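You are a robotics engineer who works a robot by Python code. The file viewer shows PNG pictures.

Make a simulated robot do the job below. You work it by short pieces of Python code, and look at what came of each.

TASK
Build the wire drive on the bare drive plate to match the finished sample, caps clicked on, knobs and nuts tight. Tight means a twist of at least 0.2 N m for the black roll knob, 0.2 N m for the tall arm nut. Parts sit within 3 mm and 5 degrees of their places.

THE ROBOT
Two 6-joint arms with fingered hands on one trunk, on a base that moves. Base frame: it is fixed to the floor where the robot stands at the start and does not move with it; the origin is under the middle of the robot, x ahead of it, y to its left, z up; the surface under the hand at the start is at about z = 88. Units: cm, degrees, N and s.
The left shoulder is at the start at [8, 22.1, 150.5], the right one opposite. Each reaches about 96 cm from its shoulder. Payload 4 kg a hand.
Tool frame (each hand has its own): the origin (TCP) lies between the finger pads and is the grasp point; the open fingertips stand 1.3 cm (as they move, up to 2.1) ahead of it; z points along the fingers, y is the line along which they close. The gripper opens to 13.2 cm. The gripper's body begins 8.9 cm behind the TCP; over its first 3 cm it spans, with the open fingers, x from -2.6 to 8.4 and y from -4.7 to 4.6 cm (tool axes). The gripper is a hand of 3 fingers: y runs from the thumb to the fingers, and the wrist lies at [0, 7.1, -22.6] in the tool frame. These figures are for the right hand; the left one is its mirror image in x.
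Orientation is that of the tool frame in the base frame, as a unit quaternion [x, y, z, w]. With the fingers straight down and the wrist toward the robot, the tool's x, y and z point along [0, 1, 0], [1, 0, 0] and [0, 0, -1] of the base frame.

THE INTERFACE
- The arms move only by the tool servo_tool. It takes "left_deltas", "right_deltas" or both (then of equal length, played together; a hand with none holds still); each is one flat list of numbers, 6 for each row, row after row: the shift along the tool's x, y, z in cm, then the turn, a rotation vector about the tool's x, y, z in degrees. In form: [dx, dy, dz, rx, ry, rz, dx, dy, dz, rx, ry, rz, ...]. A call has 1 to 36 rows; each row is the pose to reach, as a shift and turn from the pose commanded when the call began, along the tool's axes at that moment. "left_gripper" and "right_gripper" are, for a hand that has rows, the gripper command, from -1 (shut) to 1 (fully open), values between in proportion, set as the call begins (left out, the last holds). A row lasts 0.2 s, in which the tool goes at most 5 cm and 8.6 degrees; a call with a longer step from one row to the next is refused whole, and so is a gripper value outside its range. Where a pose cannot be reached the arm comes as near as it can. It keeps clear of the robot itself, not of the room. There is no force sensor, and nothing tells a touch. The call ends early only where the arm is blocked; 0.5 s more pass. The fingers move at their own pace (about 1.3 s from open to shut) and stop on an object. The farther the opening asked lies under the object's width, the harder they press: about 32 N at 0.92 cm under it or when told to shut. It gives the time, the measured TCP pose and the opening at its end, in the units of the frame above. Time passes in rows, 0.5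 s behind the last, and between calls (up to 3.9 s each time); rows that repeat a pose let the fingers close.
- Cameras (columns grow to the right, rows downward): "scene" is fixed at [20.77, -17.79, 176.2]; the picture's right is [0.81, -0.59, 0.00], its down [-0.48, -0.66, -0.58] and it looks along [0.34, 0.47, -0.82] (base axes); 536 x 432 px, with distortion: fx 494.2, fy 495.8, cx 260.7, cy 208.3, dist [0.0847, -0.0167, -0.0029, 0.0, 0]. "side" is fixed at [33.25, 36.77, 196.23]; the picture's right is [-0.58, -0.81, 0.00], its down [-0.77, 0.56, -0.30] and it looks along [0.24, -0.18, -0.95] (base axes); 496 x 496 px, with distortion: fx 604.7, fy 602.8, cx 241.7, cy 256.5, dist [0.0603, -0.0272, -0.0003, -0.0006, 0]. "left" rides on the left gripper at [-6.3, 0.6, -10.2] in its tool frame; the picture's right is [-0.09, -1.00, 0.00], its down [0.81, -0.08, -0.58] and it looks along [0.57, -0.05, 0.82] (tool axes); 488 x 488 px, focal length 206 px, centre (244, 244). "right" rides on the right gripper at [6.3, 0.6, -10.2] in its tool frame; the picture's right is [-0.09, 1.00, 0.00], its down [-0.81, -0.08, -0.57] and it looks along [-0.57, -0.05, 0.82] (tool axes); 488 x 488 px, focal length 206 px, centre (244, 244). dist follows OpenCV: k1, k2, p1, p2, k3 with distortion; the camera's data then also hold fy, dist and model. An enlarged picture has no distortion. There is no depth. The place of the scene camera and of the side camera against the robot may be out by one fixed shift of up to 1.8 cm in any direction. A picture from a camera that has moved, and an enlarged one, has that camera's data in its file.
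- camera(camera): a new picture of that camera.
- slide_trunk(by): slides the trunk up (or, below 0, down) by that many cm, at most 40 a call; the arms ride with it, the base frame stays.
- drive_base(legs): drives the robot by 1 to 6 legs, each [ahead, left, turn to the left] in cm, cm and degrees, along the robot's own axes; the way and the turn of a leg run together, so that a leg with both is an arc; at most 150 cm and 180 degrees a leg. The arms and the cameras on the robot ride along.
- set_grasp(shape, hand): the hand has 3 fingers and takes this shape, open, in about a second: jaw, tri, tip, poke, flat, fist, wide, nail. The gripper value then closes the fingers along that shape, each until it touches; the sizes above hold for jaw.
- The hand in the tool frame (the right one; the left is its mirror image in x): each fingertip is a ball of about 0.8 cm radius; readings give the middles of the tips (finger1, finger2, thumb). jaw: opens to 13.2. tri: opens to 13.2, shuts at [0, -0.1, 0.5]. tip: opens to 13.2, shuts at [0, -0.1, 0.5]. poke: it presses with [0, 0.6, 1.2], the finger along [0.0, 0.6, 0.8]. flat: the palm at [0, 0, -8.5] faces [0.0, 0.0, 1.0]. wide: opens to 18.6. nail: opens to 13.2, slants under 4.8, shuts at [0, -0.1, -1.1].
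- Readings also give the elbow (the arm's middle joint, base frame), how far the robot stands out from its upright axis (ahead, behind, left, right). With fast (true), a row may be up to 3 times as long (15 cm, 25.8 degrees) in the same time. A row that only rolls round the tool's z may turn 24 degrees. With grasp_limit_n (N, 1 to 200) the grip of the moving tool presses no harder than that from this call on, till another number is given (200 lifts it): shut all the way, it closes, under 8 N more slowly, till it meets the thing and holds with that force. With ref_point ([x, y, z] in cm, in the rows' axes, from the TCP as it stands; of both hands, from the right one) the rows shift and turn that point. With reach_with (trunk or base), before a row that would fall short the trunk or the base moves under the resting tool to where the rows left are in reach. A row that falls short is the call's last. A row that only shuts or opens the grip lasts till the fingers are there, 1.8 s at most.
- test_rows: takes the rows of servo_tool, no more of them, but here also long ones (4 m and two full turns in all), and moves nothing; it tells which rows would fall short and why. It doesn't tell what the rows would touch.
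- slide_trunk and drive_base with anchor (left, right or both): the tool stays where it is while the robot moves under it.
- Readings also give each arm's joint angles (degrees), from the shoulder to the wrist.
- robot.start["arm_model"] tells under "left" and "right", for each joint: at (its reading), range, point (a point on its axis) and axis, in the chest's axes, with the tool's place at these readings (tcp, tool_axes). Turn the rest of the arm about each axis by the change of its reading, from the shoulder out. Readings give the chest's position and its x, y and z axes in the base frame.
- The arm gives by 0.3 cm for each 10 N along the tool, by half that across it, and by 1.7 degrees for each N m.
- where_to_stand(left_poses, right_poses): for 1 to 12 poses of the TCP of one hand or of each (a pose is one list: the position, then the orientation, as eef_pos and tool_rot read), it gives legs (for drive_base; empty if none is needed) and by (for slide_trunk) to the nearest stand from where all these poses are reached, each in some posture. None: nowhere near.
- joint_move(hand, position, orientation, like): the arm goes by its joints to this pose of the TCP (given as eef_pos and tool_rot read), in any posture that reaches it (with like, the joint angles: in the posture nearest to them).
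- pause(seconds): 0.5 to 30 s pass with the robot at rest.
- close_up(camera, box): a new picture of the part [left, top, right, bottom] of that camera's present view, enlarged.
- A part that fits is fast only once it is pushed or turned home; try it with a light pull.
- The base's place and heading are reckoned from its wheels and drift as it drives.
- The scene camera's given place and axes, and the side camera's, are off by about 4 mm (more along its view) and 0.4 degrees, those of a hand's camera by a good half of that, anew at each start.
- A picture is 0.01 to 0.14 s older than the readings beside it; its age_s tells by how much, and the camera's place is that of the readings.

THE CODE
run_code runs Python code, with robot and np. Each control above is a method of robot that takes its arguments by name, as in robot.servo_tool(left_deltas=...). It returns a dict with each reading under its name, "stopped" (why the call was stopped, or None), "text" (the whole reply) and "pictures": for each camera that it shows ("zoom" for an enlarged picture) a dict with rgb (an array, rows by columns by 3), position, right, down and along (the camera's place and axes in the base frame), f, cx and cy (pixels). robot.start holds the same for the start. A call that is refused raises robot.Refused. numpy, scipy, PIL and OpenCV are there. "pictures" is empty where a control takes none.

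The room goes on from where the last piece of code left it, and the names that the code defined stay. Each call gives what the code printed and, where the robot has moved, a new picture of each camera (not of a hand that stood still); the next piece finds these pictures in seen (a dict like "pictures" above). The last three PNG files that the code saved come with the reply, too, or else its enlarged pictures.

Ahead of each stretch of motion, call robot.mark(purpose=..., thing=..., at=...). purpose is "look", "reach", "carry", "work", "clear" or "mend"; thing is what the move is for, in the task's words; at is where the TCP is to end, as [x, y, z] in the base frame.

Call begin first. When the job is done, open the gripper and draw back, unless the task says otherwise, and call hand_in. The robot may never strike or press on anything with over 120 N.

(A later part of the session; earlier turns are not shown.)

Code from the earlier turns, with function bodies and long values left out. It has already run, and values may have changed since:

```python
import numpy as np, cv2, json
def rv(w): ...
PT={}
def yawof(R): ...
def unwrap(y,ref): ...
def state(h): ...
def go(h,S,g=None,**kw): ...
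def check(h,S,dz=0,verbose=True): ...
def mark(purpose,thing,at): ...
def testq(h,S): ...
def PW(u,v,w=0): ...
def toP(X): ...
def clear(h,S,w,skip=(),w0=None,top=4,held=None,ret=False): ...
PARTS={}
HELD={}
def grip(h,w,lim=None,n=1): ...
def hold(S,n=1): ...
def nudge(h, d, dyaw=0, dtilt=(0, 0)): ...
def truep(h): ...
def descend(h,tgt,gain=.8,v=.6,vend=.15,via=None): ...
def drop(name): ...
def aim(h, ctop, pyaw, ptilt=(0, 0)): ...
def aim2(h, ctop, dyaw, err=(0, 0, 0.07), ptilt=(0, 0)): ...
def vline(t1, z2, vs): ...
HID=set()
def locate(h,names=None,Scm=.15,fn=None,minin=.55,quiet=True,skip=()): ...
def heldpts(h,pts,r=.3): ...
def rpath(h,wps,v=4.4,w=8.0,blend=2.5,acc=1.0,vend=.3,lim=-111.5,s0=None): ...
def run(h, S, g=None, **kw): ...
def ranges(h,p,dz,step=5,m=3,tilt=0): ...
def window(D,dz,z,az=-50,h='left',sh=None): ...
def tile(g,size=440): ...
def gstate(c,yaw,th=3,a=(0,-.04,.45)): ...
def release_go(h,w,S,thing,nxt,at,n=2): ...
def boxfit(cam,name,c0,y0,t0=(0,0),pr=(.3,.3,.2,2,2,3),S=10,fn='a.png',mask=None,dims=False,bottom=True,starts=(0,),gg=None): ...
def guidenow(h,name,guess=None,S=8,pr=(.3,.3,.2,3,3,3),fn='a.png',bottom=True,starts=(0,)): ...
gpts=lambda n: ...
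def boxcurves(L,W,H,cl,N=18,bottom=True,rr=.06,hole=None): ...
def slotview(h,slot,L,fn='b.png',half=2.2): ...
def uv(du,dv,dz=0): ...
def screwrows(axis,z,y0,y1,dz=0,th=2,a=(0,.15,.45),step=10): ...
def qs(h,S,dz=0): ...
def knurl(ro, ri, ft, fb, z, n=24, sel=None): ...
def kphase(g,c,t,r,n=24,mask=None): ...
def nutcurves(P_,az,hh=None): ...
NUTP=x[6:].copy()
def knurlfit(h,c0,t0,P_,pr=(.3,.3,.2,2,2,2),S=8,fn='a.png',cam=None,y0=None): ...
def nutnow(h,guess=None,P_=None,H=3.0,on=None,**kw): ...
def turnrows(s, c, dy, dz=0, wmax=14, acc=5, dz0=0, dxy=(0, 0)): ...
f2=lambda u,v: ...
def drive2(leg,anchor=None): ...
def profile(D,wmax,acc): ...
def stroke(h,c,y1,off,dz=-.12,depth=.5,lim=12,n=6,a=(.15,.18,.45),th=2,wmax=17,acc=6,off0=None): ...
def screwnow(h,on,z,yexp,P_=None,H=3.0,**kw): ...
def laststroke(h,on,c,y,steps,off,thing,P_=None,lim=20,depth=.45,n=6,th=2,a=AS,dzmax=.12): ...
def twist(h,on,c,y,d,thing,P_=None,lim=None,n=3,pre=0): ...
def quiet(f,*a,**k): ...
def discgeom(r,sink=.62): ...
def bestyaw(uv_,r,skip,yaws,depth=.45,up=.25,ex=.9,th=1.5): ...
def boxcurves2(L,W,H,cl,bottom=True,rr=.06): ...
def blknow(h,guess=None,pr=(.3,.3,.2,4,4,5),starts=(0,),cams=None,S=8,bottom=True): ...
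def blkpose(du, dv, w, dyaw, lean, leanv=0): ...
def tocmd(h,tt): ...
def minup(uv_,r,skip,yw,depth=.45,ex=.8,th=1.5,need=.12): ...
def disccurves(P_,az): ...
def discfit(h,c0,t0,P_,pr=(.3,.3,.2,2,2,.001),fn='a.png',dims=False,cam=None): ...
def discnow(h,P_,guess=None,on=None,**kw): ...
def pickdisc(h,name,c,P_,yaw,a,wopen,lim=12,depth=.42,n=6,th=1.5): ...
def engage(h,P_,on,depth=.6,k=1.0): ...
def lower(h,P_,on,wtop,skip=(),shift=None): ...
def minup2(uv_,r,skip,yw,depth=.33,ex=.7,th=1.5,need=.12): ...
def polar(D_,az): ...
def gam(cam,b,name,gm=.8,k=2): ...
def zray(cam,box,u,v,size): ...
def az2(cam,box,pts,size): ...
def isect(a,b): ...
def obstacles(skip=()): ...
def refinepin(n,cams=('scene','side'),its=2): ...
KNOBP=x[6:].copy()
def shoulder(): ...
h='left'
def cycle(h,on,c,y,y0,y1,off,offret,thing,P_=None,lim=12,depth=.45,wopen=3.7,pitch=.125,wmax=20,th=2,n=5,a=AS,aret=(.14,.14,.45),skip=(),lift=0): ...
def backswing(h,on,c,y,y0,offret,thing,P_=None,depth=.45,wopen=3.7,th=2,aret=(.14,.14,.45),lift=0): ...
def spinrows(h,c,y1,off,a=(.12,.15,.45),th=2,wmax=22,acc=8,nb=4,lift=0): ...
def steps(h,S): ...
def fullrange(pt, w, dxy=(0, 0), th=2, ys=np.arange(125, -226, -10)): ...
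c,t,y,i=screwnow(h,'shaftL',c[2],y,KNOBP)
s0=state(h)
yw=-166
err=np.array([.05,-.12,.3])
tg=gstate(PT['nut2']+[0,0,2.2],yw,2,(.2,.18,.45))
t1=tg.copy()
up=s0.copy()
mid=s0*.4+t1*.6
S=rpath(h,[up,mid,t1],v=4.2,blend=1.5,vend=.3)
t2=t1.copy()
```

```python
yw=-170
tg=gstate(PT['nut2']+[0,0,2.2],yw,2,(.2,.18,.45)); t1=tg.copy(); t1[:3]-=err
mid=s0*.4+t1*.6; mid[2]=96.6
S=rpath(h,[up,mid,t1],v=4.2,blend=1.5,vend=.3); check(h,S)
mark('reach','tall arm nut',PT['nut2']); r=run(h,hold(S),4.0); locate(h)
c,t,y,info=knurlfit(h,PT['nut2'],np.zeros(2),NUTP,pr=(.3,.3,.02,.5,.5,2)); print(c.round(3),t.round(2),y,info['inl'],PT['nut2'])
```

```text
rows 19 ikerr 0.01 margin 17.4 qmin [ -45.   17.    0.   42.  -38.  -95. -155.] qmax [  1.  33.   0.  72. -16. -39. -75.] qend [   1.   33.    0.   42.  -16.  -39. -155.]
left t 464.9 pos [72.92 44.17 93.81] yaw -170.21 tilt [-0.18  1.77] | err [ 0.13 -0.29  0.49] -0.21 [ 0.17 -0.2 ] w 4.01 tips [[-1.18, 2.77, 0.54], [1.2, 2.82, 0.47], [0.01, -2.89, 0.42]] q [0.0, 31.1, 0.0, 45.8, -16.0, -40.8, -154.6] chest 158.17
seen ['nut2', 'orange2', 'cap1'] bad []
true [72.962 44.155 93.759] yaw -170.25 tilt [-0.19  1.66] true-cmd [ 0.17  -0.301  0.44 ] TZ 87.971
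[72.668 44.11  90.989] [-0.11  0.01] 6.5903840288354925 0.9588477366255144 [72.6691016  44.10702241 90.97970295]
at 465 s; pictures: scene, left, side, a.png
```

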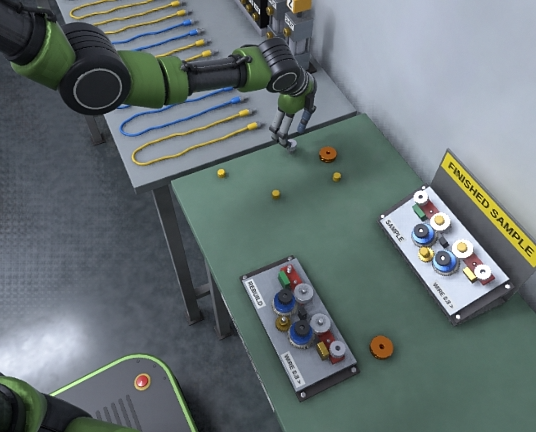

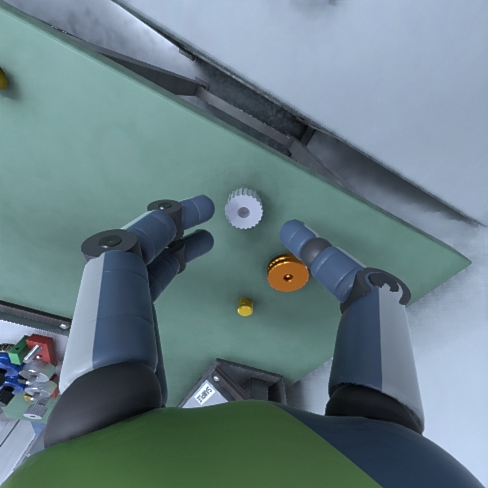

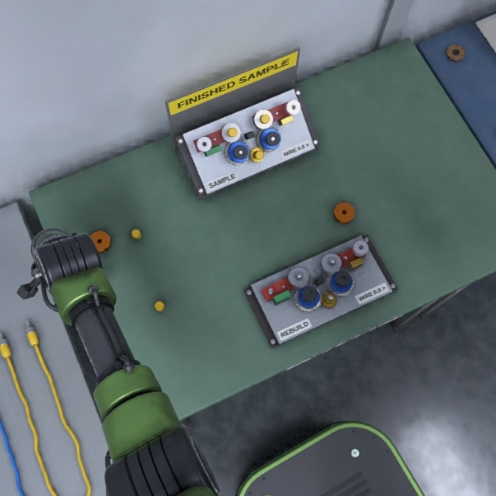

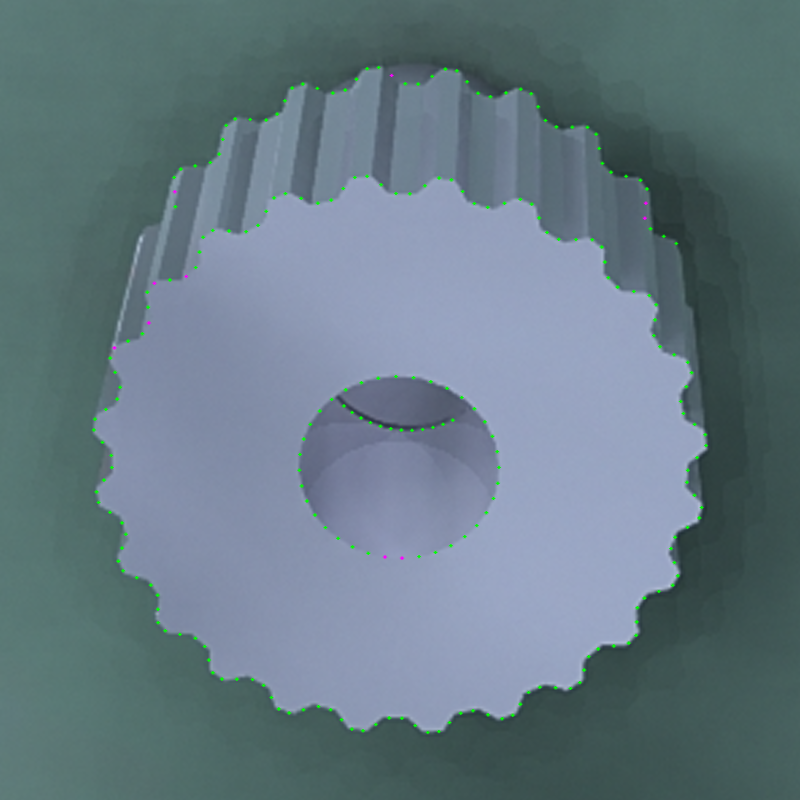

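```python
tg=gstate(np.r_[c[:2],PT['nut2'][2]-.52],state(h)[3],2,(.22,.12,.45)); S=descend(h,tg,gain=1,v=.8,via=state(h)[2]-.6)
off=np.r_[truep(h)[0]-state(h)[:3],0,0,0]; clear(h,S[2:]+off,4.0); check(h,S)
r=run(h,S); assert r is not None and not r.get('stopped'); p,R=locate(h); print('nut in tool',(R.T@(c-p)).round(3))
```

```text
clear [(0.7, 'nut2', (2, 14)), (1.56, 'table', (4, 44)), (5.03, 'orange2', (4, 43)), (8.67, 'cap2', (4, 9))]
rows 7 ikerr 0.01 margin 7.8 qmin [   1.   33.    0.   30.  -19.  -39. -154.] qmax [   1.   37.    0.   42.  -16.  -31. -150.] qend [   1.   37.    0.   30.  -19.  -31. -150.]
left t 466.7 pos [72.8  44.21 90.93] yaw -170.22 tilt [-0.25  1.69] | err [ 0.2  -0.44  0.47] -0.21 [ 0.09 -0.28] w 4.01 tips [[-1.18, 2.77, 0.54], [1.2, 2.82, 0.47], [0.01, -2.89, 0.42]] q [0.1, 34.0, 0.0, 35.6, -18.8, -33.9, -151.1] chest 158.16
seen ['nut2', 'orange2', 'cap1'] bad []
true [72.776 44.223 90.919] yaw -170.23 tilt [-0.26  1.62] true-cmd [ 0.181 -0.429  0.456] TZ 87.972
nut in tool [ 0.093  0.128 -0.066]
at 467 s; pictures: scene, left, side, 1634_zoom.png, 1635_zoom.png, 1636_zoom.png
```

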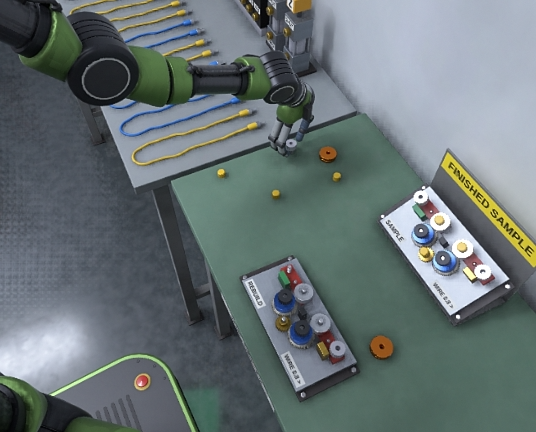

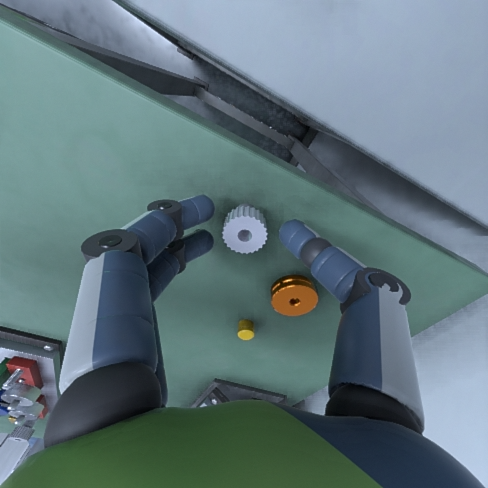

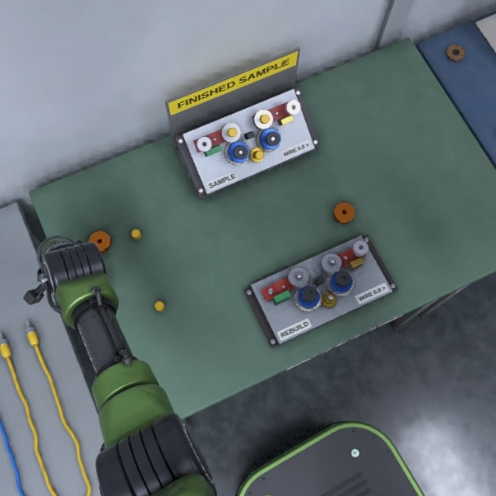

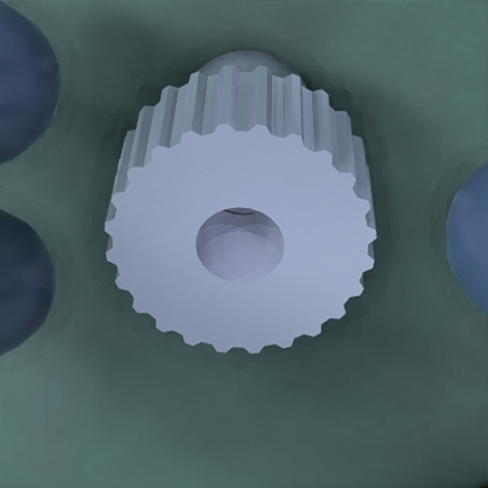

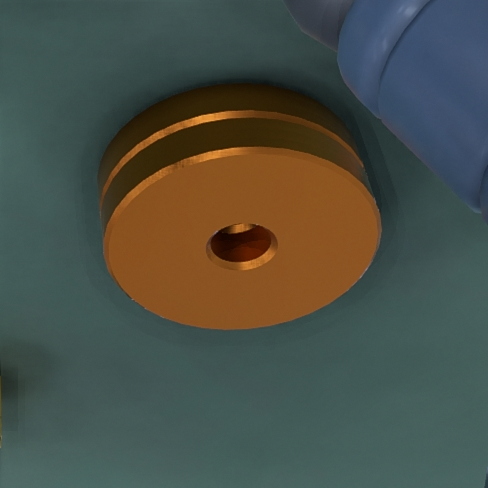

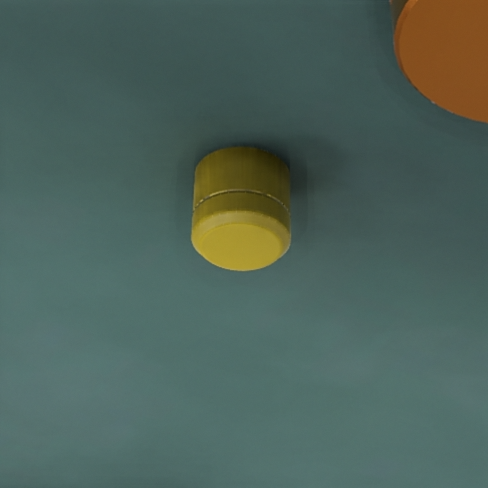

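```python
grip(h,0,12,n=6); drop('nut2'); locate(h)
c,t,y,info=nutnow(h,(c,np.zeros(2),y),P_=NUTP,H=3.0)
```

```text
left t 469.0 pos [72.83 44.23 90.9 ] yaw -170.22 tilt [-0.18  1.78] | err [ 0.23 -0.42  0.44] -0.21 [ 0.17 -0.2 ] w 1.9 tips [[-1.12, 1.63, 0.5], [1.21, 1.96, 0.43], [0.0, -1.57, 0.35]] q [0.1, 34.2, 0.0, 35.3, -18.8, -33.7, -151.0] chest 158.16
seen ['orange2', 'cap1'] bad []
true [72.791 44.239 90.899] yaw -170.23 tilt [-0.22  1.67] true-cmd [ 0.195 -0.412  0.437] TZ 87.972
top [72.509 43.998 91.06 ] w 1.498 tilt [ 1.45 -2.78] yaw 3.13 (exp 6.59) inl 0.82 in tool [ 0.189  0.324 -0.151] 
tips r,z over bottom [(1.88, -0.56), (1.97, -0.43), (1.86, -0.66)]
at 469 s; pictures: scene, left, side, a.png
```

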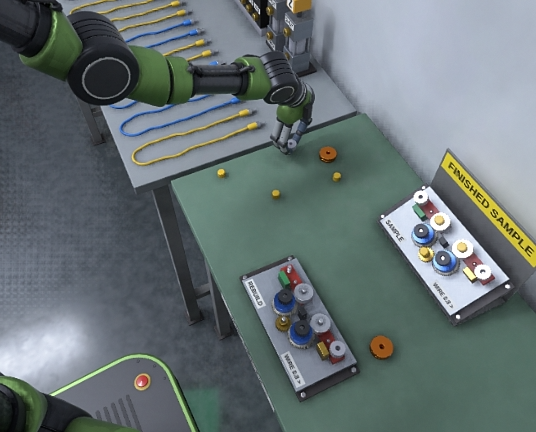

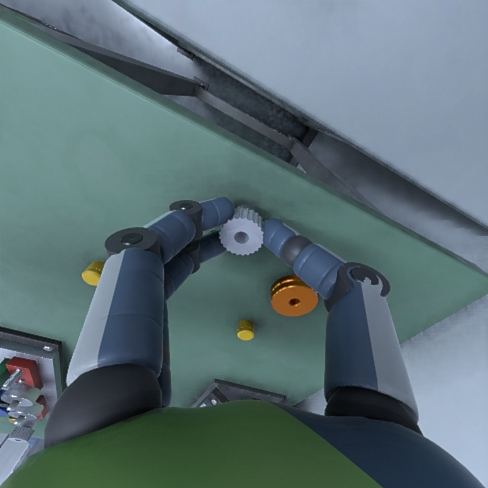

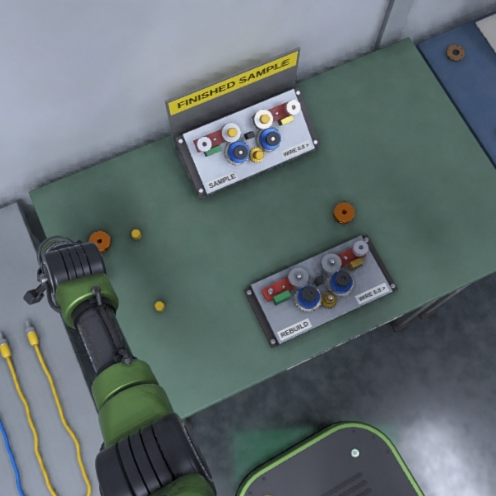

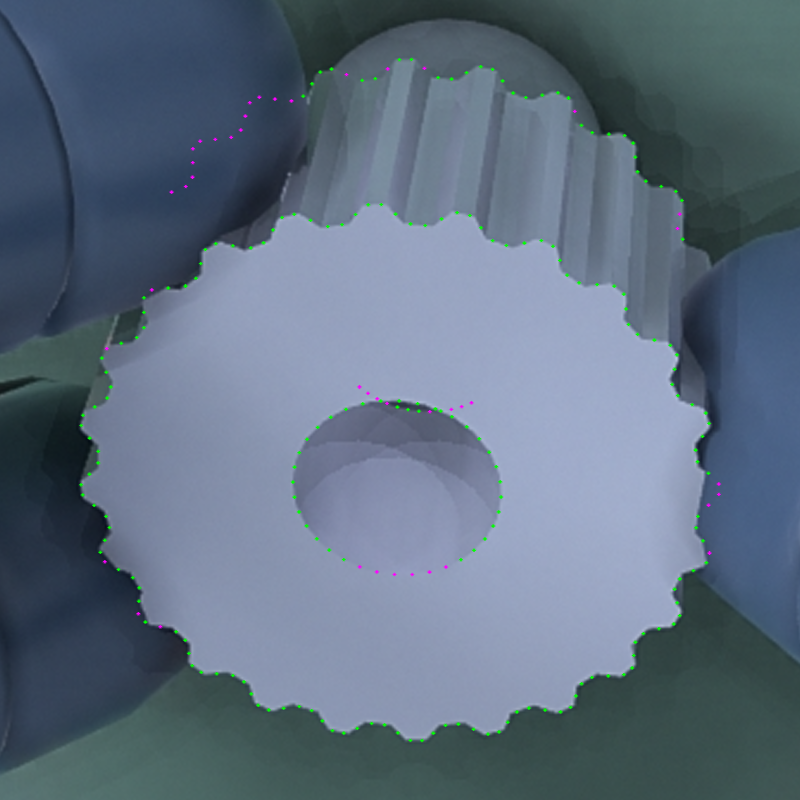

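```python
npts=[[.9*np.cos(a),.9*np.sin(a),-.9] for a in range(6)]+[[.4*np.cos(a),.4*np.sin(a),-2.6] for a in range(6)]
s0=state(h); err=np.array([-.03,-.22,.27]); yw=-78
t1=aim2(h,PT['studL']+[0,0,3.0+.45],yw-s0[3],err=err)
up=s0.copy(); up[2]+=2.2
mid=s0*.6+t1*.4; mid[2]=95.6
m2=t1*.9+s0*.1; m2[2]=96.3
S=rpath(h,[up,mid,m2,t1],v=3.8,w=8,blend=1.3,vend=.2)
check(h,S); clear(h,S[3:]+np.r_[err,0,0,0],1.85,held=heldpts(h,npts,.4)); print(t1.round(2))
mark('carry','tall arm nut',PT['studL']+[0,0,1.3])
r=run(h,hold(S)); locate(h); c,t,y,info=nutnow(h,P_=NUTP,H=3.0,on='studL')
```

```text
rows 23 ikerr 0.01 margin 5.4 qmin [ -35.   23.    0.   34.  -38. -110. -152.] qmax [  1.  35.   0.  62. -17. -34. -39.] qend [ -35.   29.    0.   53.  -22. -110.  -39.]
clear [(0.45, 'studL', (19, 59)), (1.27, 'green', (19, 60)), (2.31, 'arm1', (19, 59)), (2.62, 'pinL', (19, 62))]
[ 51.61  18.39  95.41 -78.23  -4.39  -1.83]
left t 474.2 pos [51.51 18.23 95.57] yaw -78.78 tilt [-4.23 -1.79] | err [-0.1  -0.16  0.16] -0.54 [0.15 0.03] w 1.83 tips [[-1.12, 1.63, 0.5], [1.22, 1.77, 0.43], [0.02, -1.75, 0.44]] q [-35.4, 28.2, 0.0, 54.4, -22.3, -110.3, -38.6] chest 158.19
seen ['shaftP', 'pinL', 'pinR', 'orange2', 'cap1'] bad []
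true [51.547 18.114 95.63 ] yaw -78.79 tilt [-4.21 -1.87] true-cmd [-0.07  -0.278  0.222] TZ 87.971
top [51.759 17.976 95.781] w 6.220 tilt [-2.59 -2.11] yaw 94.45 (exp 94.59) inl 0.85 in tool [ 0.184  0.187 -0.134] bottom-studL [ 0.04  -0.067  0.375]
tips r,z over bottom [(1.96, -0.58), (1.9, -0.53), (1.93, -0.62)]
at 474 s; pictures: scene, left, side, a.png
```

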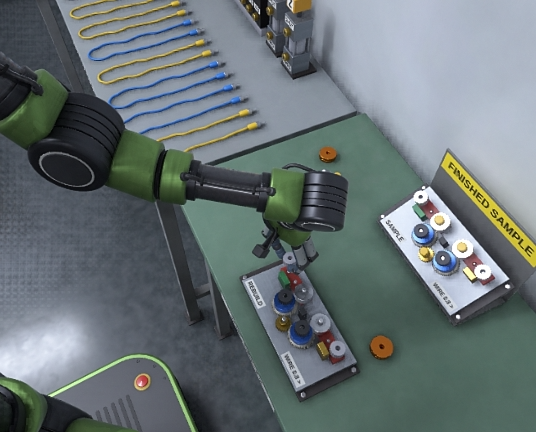

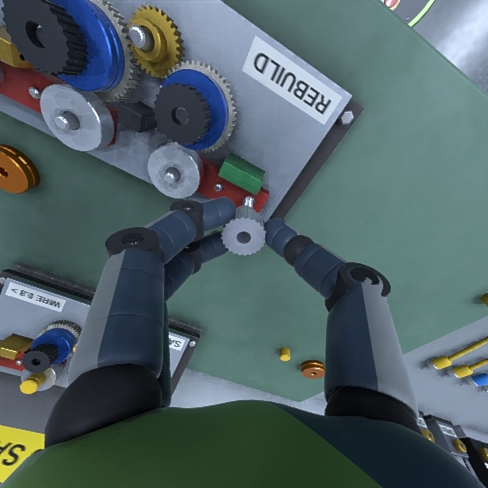

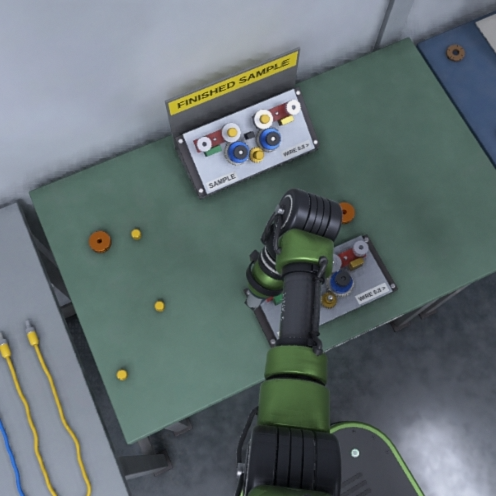

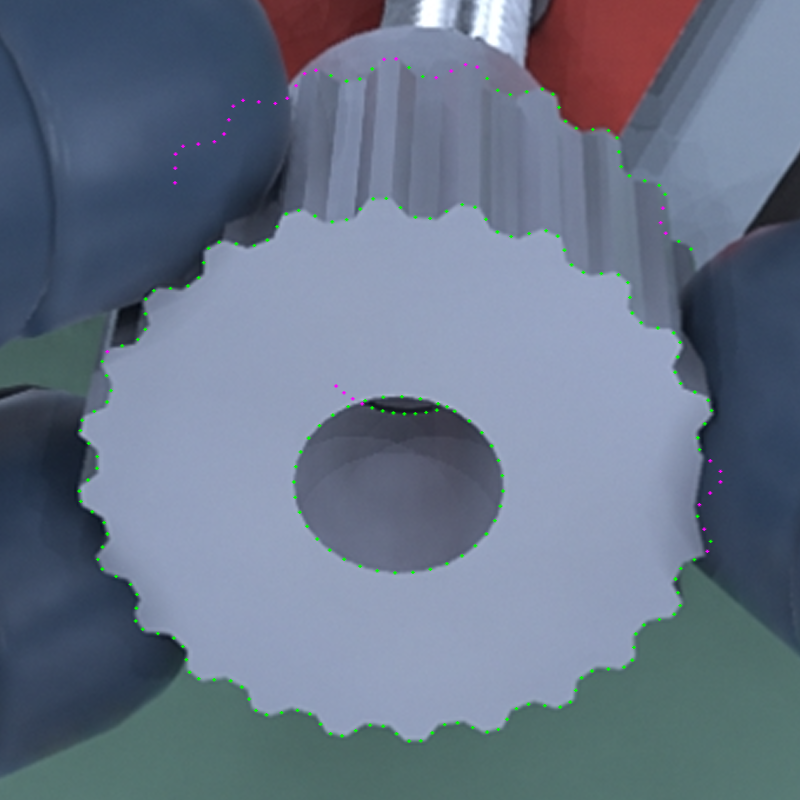

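```python
t1=aim(h,np.r_[PT['studL'][:2],c[2]-.2],y); s=state(h); S=np.array([s*.5+t1*.5,t1,t1]); check(h,S)
r=run(h,S); locate(h); c,t,y,info=nutnow(h,P_=NUTP,H=3.0,on='studL')
b=(c+rv(np.radians(np.r_[t,0]))@[0,0,-3.0]-PT['studL'])
if np.linalg.norm(b[:2])<.1 and np.linalg.norm(t)<1.5:
    t1=nudge(h,np.r_[-b[:2]*.7,0]); S=vline(t1,t1[2]-b[2]-.65,[.15,.2,.25])
    r=go(h,hold(S)); locate(h); c,t,y,info=nutnow(h,P_=NUTP,H=3.0,on='studL')
```

```text
rows 3 ikerr 0.00 margin 5.4 qmin [ -35.   30.    0.   46.  -22. -110.  -38.] qmax [ -35.   32.    0.   50.  -22. -110.  -38.] qend [ -35.   32.    0.   46.  -22. -110.  -38.]
left t 475.5 pos [51.59 18.05 95.27] yaw -78.79 tilt [-1.52 -0.03] | err [-0.09 -0.28  0.04] -0.60 [ 0.27 -0.32] w 1.78 tips [[-1.12, 1.63, 0.5], [1.22, 1.77, 0.43], [0.02, -1.75, 0.44]] q [-35.7, 31.6, 0.0, 47.9, -22.8, -110.6, -38.2] chest 158.2
seen ['shaftP', 'pinL', 'pinR', 'orange2', 'cap1'] bad []
true [51.546 18.011 95.42 ] yaw -78.76 tilt [-1.49 -0.06] true-cmd [-0.128 -0.321  0.192] TZ 87.971
top [51.759 17.874 95.546] w 5.985 tilt [-0.55 -0.47] yaw 94.41 (exp 94.46) inl 0.86 in tool [ 0.182  0.179 -0.122] bottom-studL [-0.046 -0.063  0.135]
tips r,z over bottom [(1.96, -0.59), (1.9, -0.54), (1.93, -0.59)]
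left t 476.8 pos [51.64 18.   94.7 ] yaw -78.68 tilt [-1.75 -0.06] | err [-0.07 -0.37  0.26] -0.48 [ 0.04 -0.34] w 1.78 tips [[-1.12, 1.63, 0.5], [1.22, 1.77, 0.43], [0.02, -1.75, 0.44]] q [-35.6, 32.3, 0.0, 45.5, -22.6, -109.0, -37.6] chest 158.19
seen ['shaftP', 'pinR', 'orange2', 'cap1'] bad []
true [51.66  18.056 94.739] yaw -78.76 tilt [-1.62 -0.08] true-cmd [-0.048 -0.318  0.298] TZ 87.971
top [51.877 17.921 94.862] w 5.301 tilt [-0.78 -0.42] yaw 94.40 (exp 94.42) inl 0.86 in tool [ 0.186  0.178 -0.119] bottom-studL [ 0.069 -0.028 -0.549]
tips r,z over bottom [(1.96, -0.59), (1.9, -0.54), (1.93, -0.58)]
at 477 s; pictures: scene, left, side, a.png
```

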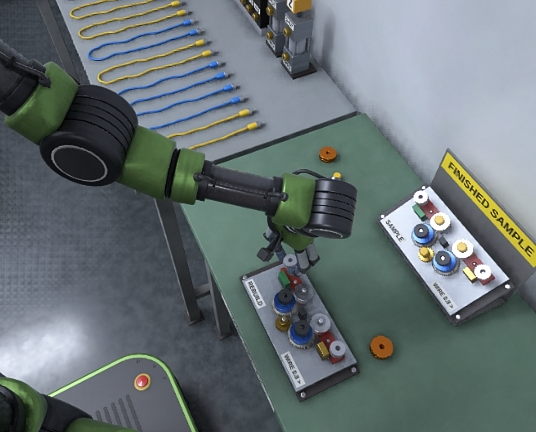

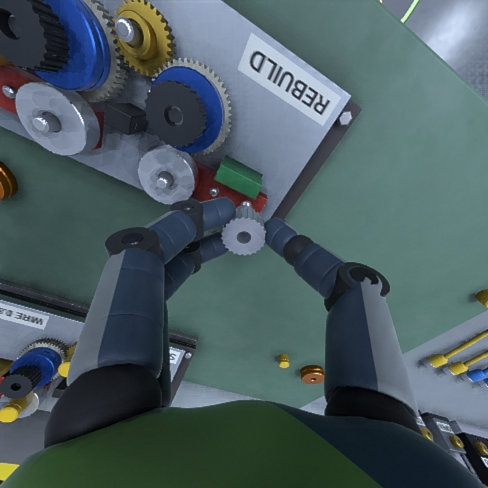

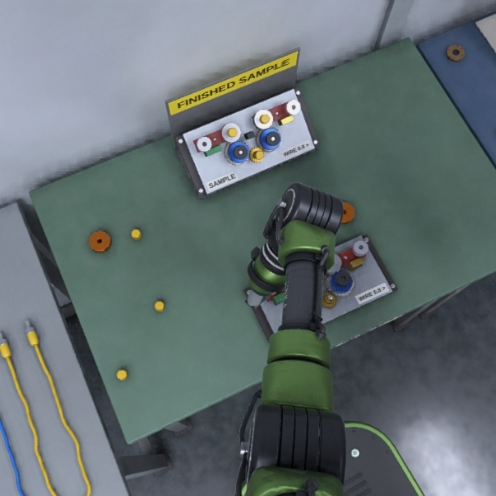

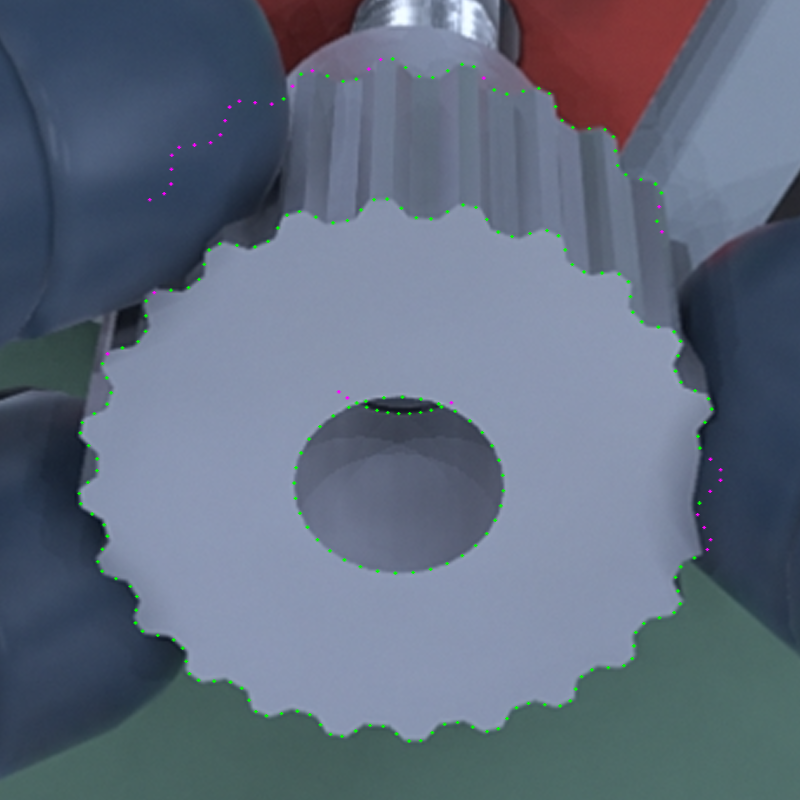

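```python
t1=nudge(h,[-.04,.01,0],dtilt=(.5,.3)); S=vline(t1,t1[2]-(toP(c)[2]-4.5+.14),[.2,.25,.25])
r=go(h,hold(S)); locate(h); c,t,y,info=nutnow(h,P_=NUTP,H=3.0,on='studL')
```

```text
left t 478.5 pos [51.72 18.13 93.71] yaw -78.79 tilt [-1.45  0.43] | err [ 0.05 -0.26  0.21] -0.60 [-0.16 -0.15] w 1.9 tips [[-1.25, 1.47, 0.52], [1.18, 1.67, 0.47], [0.02, -1.75, 0.44]] q [-35.6, 34.0, 0.0, 40.9, -22.3, -106.8, -36.8] chest 158.26
seen ['shaftP', 'orange2', 'cap1'] bad []
true [51.645 18.087 93.895] yaw -78.75 tilt [-1.37  0.39] true-cmd [-0.021 -0.297  0.39 ] TZ 87.971
top [51.851 17.931 94.106] w 4.544 tilt [ 0.02 -0.02] yaw 94.39 (exp 94.39) inl 0.87 in tool [ 0.169  0.197 -0.208] bottom-studL [ 0.023  0.024 -1.306]
tips r,z over bottom [(1.92, -0.68), (1.79, -0.66), (1.94, -0.69)]
at 479 s; pictures: scene, left, side, a.png
```

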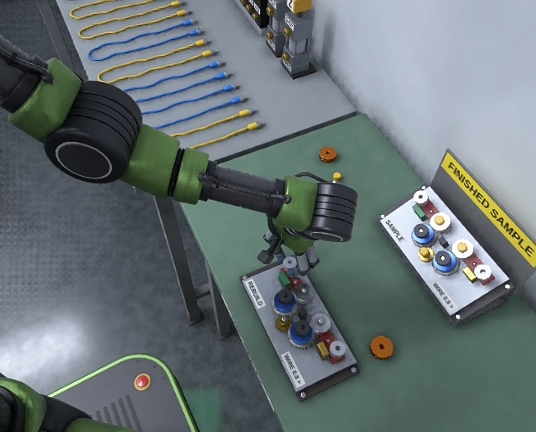

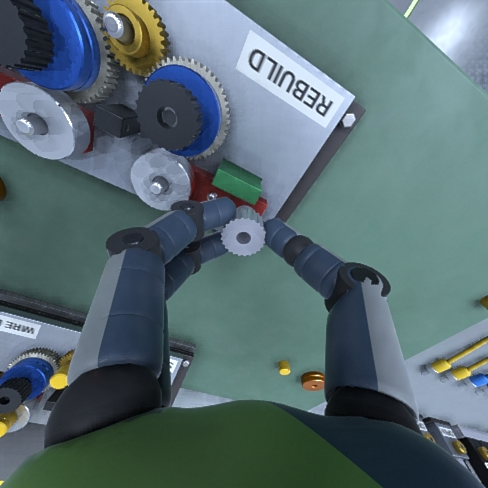

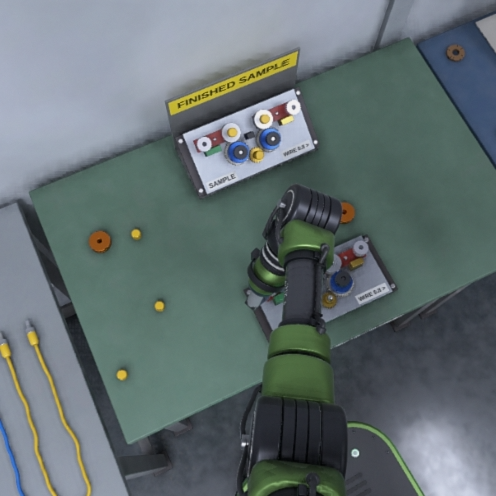

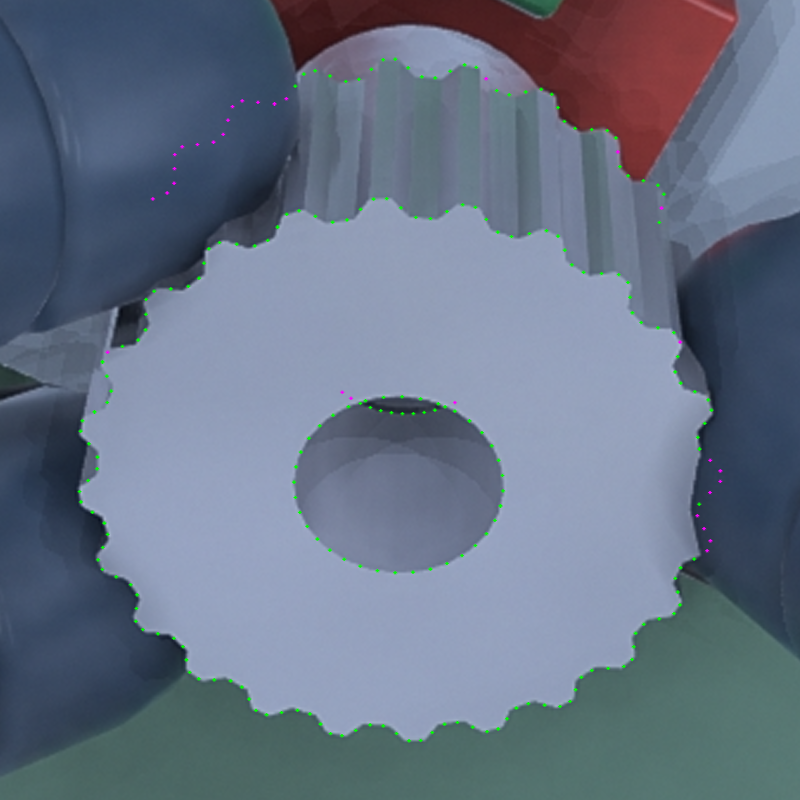

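```python
s=state(h); p,R=truep(h); yh=unwrap(yawof(R),s[3])
cax=PT['studL']-np.array([-.02,-.27,0])
S=turnrows(s,cax,-204-s[3],dz=-.04,wmax=17,acc=5,dz0=.06,dxy=(-.02,-.12))
print(len(S)); m=check(h,S); clear(h,S+[0,-.2,.3,0,0,0],1.85,skip=('studL',))
mark('work','tall arm nut',S[-1,:3]+[0,0,.3]); r=run(h,hold(S))
p,R=locate(h); d=unwrap(yawof(R),state(h)[3])-yh; Y0=y; c2,t,y2,i=screwnow(h,'studL',c[2]+.125*d/360,y+d,NUTP)
print('turned',d,'adv',c[2]-c2[2]); TOT=-d; c,y=c2,y2
for w_ in(4.45,4.0):
  for dep in(.45,.35):
    S=spinrows(h,np.r_[PT['studL'][:2],PW(0,0,w_)[2]-dep],128,np.zeros(3),a=(.18,.2,.45),wmax=23,acc=9); print(w_,dep); clear(h,S[3:],1.8,skip=('studL',)); clear(h,S[3:],3.5,skip=('studL',))
check(h,S-[0,0,.25,0,0,0])
```

```text
10
rows 10 ikerr 0.00 margin 11.0 qmin [ -38.   12.    0.   39.  -39. -104. -159.] qmax [-33.  34.   0.  74. -14. -49. -41.] qend [ -33.   12.    0.   74.  -14.  -49. -159.]
clear [(0.69, 'green', (9, 14)), (1.7, 'knob1', (2, 24)), (1.7, 'pinL', (4, 14)), (1.7, 'roller2', (4, 14))]
left t 481.2 pos [52.21 17.92 93.81] yaw -204.29 tilt [1.41 0.1 ] | err [ 0.1  -0.17  0.29] -0.29 [ 0.18 -0.61] w 1.89 tips [[-1.15, 1.65, 0.45], [1.17, 1.78, 0.4], [-0.04, -1.68, 0.32]] q [-34.0, 11.0, 0.0, 76.0, -14.8, -50.1, -158.2] chest 158.22
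seen ['shaftP'] bad [('shaftP', np.float64(0.052))]
true [52.09  17.939 93.839] yaw -204.37 tilt [1.39 0.21] true-cmd [-0.014 -0.148  0.314] TZ 87.971
w 4.488 off [-0.014 -0.01 ] tilt [-0.02 -0.08] yaw -30.53 (exp -31.22, lag 0.69) inl 0.87 in tool [ 0.146  0.236 -0.21 ]
tips r,z over bottom [(1.93, -0.61), (1.85, -0.61), (1.92, -0.55)]
turned -125.61264102879582 adv 0.05642244128199536
4.45 0.45
clear [(0.82, 'green', (6, 44)), (1.31, 'knob1', (8, 39)), (1.59, 'roller2', (10, 43)), (1.79, 'pinL', (10, 44))]
clear [(0.79, 'green', (8, 44)), (0.84, 'knob1', (8, 39)), (1.02, 'roller2', (10, 44)), (1.45, 'arm1', (10, 41))]
4.45 0.35
clear [(0.92, 'green', (0, 29)), (1.36, 'knob1', (8, 39)), (1.67, 'roller2', (10, 43)), (1.89, 'pinL', (10, 44))]
clear [(0.89, 'green', (8, 44)), (0.91, 'knob1', (8, 39)), (1.11, 'roller2', (10, 44)), (1.52, 'arm1', (10, 41))]
4.0 0.45
clear [(0.37, 'green', (6, 44)), (1.04, 'knob1', (8, 38)), (1.26, 'roller2', (10, 42)), (1.35, 'pinL', (10, 44))]
clear [(0.34, 'green', (8, 44)), (0.57, 'knob1', (8, 39)), (0.67, 'roller2', (10, 44)), (1.16, 'arm1', (10, 41))]
4.0 0.35
clear [(0.47, 'green', (6, 44)), (1.11, 'knob1', (8, 38)), (1.34, 'roller2', (10, 43)), (1.45, 'pinL', (10, 44))]
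clear [(0.44, 'green', (8, 44)), (0.63, 'knob1', (8, 39)), (0.75, 'roller2', (10, 44)), (1.22, 'arm1', (10, 41))]
rows 17 ikerr 0.00 margin 7.1 qmin [ -38.   12.    0.   32.  -38. -108. -148.] qmax [-24.  39.   0.  74.  39. -50. 159.] qend [-29.  12.   0.  74.  13. -50. 159.]
at 481 s; pictures: scene, left, side, a.png
```

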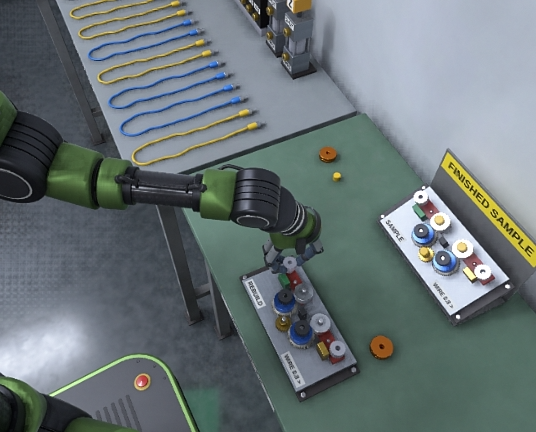

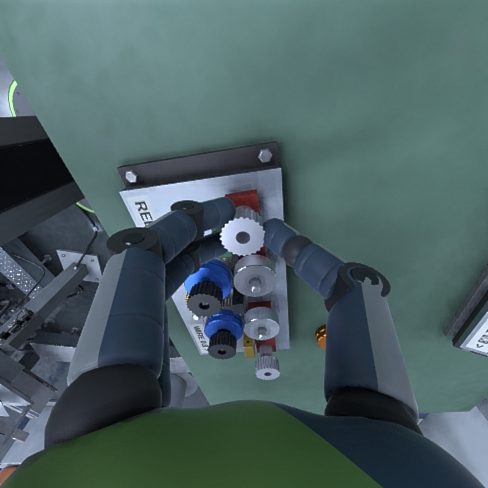

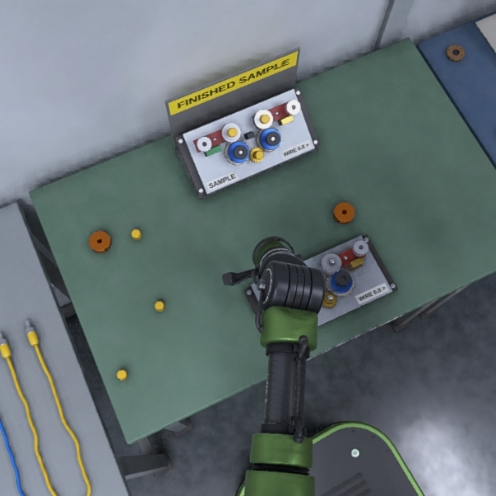

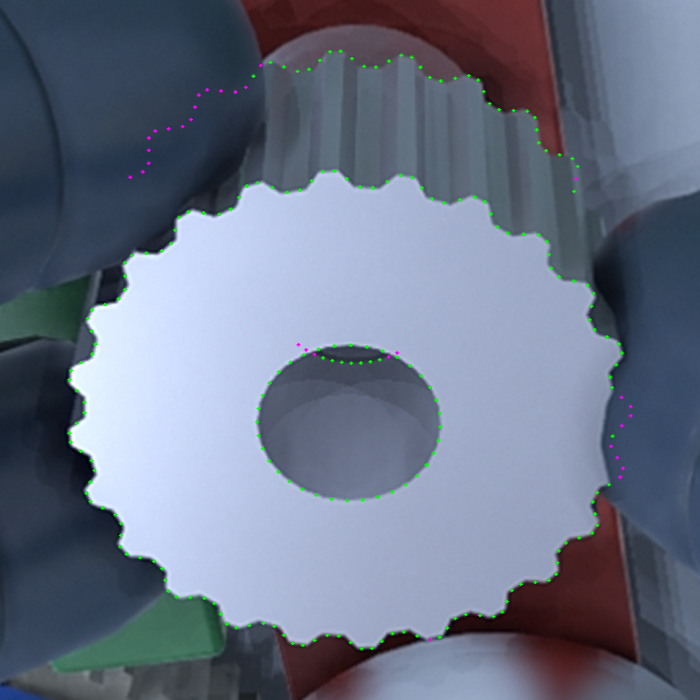

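```python
offs=np.array([0,-.14,.25]); offret=np.array([.04,-.22,.26])
for lift in(.2,.3):
    r=cycle(h,'studL',c,y,131,-207,offs,offret,'tall arm nut',P_=NUTP,wopen=3.4,lift=lift,depth=.46,aret=(.18,.18,.45),a=(.2,.22,.45)); c,y=r; TOT+=338
print(TOT,Y0-y)
```

```text
seen [] bad []
true [52.006 17.86  94.138] yaw 130.77 tilt [1.49 1.13] true-cmd [-0.047 -0.238  0.365] TZ 87.971
w 4.588 off [-0.048  0.012] tilt [-0.15  0.11] yaw -30.44 (exp -30.53, lag 0.08) inl 0.97 in tool [ 0.131  0.193 -0.006]
tips r,z over bottom [(2.66, -0.42), (2.57, -0.43), (2.75, -0.57)]
left t 491.4 pos [52.11 18.03 93.84] yaw -207.37 tilt [1.44 1.56] | err [-0.02 -0.09  0.08] -0.37 [ 0.53 -0.23] w 1.68 tips [[-1.21, 1.47, 0.52], [1.23, 1.72, 0.54], [0.04, -1.76, 0.31]] q [-33.0, 11.4, 0.0, 75.9, -10.5, -50.4, -163.6] chest 158.17
seen [] bad []
true [52.105 18.01  93.923] yaw -207.35 tilt [1.4  1.55] true-cmd [-0.025 -0.109  0.159] TZ 87.971
w 4.413 off [0.015 0.008] tilt [-0.07 -0.15] yaw -366.57 (exp -368.56, lag 1.99) inl 0.78 in tool [ 0.204  0.19  -0.047]
tips r,z over bottom [(1.92, -0.5), (1.86, -0.54), (1.94, -0.43)]
== hand turned -338.1, advance 0.175 (full: 0.117)
seen [] bad []
true [52.071 17.915 93.931] yaw 130.75 tilt [1.73 0.86] true-cmd [ 0.017 -0.183  0.233] TZ 87.971
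w 4.338 off [-0.036  0.014] tilt [-0.18  0.14] yaw -366.71 (exp -366.57, lag -0.14) inl 0.95 in tool [0.206 0.185 0.035]
tips r,z over bottom [(2.74, -0.48), (2.57, -0.45), (2.82, -0.43)]
left t 502.7 pos [52.15 18.   93.66] yaw -207.63 tilt [1.37 1.24] | err [ 0.02 -0.12  0.15] -0.63 [ 0.46 -0.54] w 1.65 tips [[-1.17, 1.46, 0.51], [1.2, 1.6, 0.39], [-0.06, -1.74, 0.4]] q [-33.1, 11.2, 0.0, 75.8, -10.8, -49.8, -163.5] chest 158.14
seen [] bad []
true [52.146 18.016 93.756] yaw -207.61 tilt [1.36 1.23] true-cmd [ 0.015 -0.103  0.241] TZ 87.971
w 4.272 off [0.078 0.047] tilt [-0.04 -0.08] yaw -698.51 (exp -705.08, lag 6.57) inl 0.79 in tool [ 0.165  0.184 -0.074]
tips r,z over bottom [(1.86, -0.53), (1.76, -0.43), (1.92, -0.53)]
== hand turned -338.4, advance 0.066 (full: 0.117)
801.6126410287958 792.9031974567595
at 503 s; pictures: scene, left, side, a.png
```

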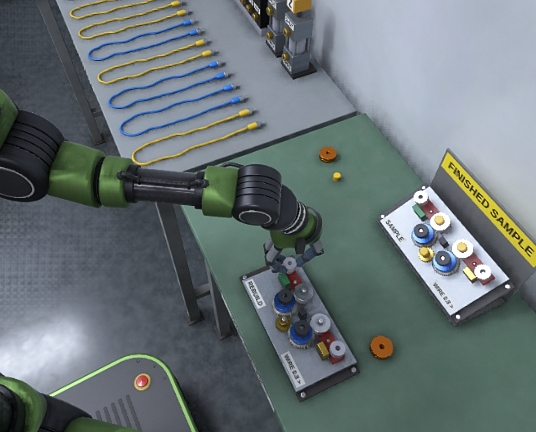

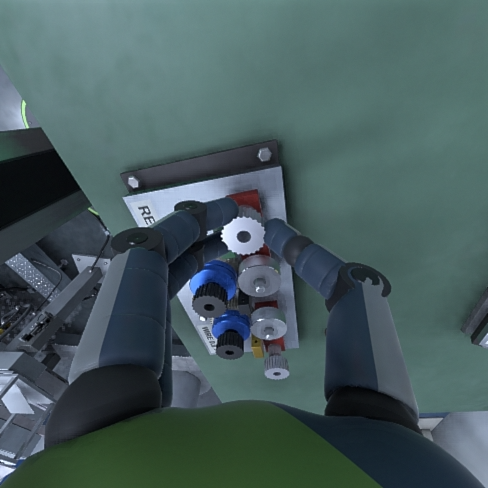

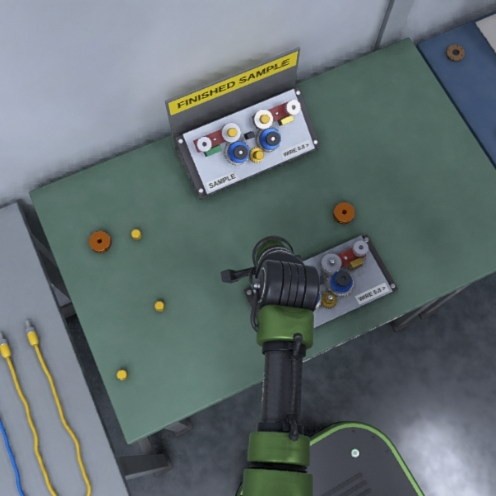

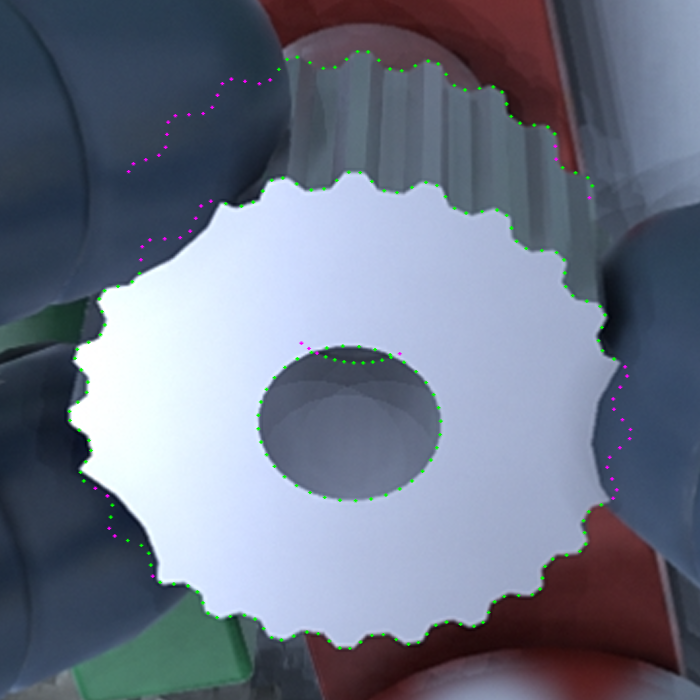

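```python
for lift in(.35,.4):
    r=cycle(h,'studL',c,y,131,-207,offs,offret,'tall arm nut',P_=NUTP,wopen=3.4,lift=lift,depth=.45,aret=(.18,.18,.45),a=(.2,.2,.45)); c,y=r; TOT+=338
print(TOT,Y0-y)
```

```text
seen [] bad []
true [52.13  17.845 93.759] yaw 130.72 tilt [1.86 1.  ] true-cmd [ 0.077 -0.253  0.192] TZ 87.971
w 4.267 off [-0.003  0.02 ] tilt [-0.15  0.13] yaw -698.48 (exp -698.51, lag 0.03) inl 0.95 in tool [ 0.176  0.264 -0.061]
tips r,z over bottom [(2.72, -0.44), (2.45, -0.52), (2.85, -0.55)]
left t 514.0 pos [52.06 18.01 93.63] yaw -207.12 tilt [1.71 1.32] | err [-0.06 -0.12  0.18] -0.12 [ 0.8  -0.46] w 1.8 tips [[-1.16, 1.35, 0.49], [1.2, 1.74, 0.48], [0.04, -1.69, 0.34]] q [-33.1, 11.4, 0.0, 75.5, -11.2, -50.2, -163.2] chest 158.09
seen [] bad []
true [52.085 18.083 93.658] yaw -207.19 tilt [1.69 1.34] true-cmd [-0.027 -0.045  0.204] TZ 87.971
w 4.102 off [-0.033 -0.009] tilt [-0.22 -0.13] yaw -1034.07 (exp -1036.40, lag 2.33) inl 0.74 in tool [ 0.296  0.173 -0.004]
tips r,z over bottom [(1.89, -0.42), (1.82, -0.44), (1.87, -0.41)]
== hand turned -337.9, advance 0.165 (full: 0.117)
seen ['shaftP'] bad [('shaftP', np.float64(0.052))]
true [52.155 17.907 93.695] yaw 130.71 tilt [1.75 0.88] true-cmd [ 0.102 -0.191  0.299] TZ 87.971
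w 4.159 off [0.026 0.052] tilt [-0.07  0.11] yaw -1034.21 (exp -1034.07, lag -0.15) inl 0.97 in tool [ 0.193  0.236 -0.019]
tips r,z over bottom [(2.66, -0.45), (2.46, -0.4), (2.86, -0.51)]
left t 525.2 pos [52.04 17.81 93.58] yaw -207.37 tilt [1.24 1.44] | err [-0.08 -0.32  0.24] -0.37 [ 0.34 -0.35] w 1.69 tips [[-1.14, 1.66, 0.54], [1.23, 1.59, 0.48], [-0.06, -1.61, 0.25]] q [-33.1, 11.5, 0.0, 75.1, -10.9, -49.6, -163.1] chest 158.16
seen ['shaftP'] bad []
true [52.093 17.875 93.574] yaw -207.29 tilt [1.28 1.42] true-cmd [-0.02  -0.252  0.228] TZ 87.971
w 4.051 off [0.028 0.002] tilt [-0.15  0.03] yaw -1371.39 (exp -1372.21, lag 0.83) inl 0.75 in tool [ 0.077  0.227 -0.031]
tips r,z over bottom [(1.9, -0.51), (1.79, -0.48), (1.83, -0.34)]
== hand turned -338.0, advance 0.108 (full: 0.117)
1477.6126410287957 1465.7780561634852
at 525 s; pictures: scene, side, a.png
```

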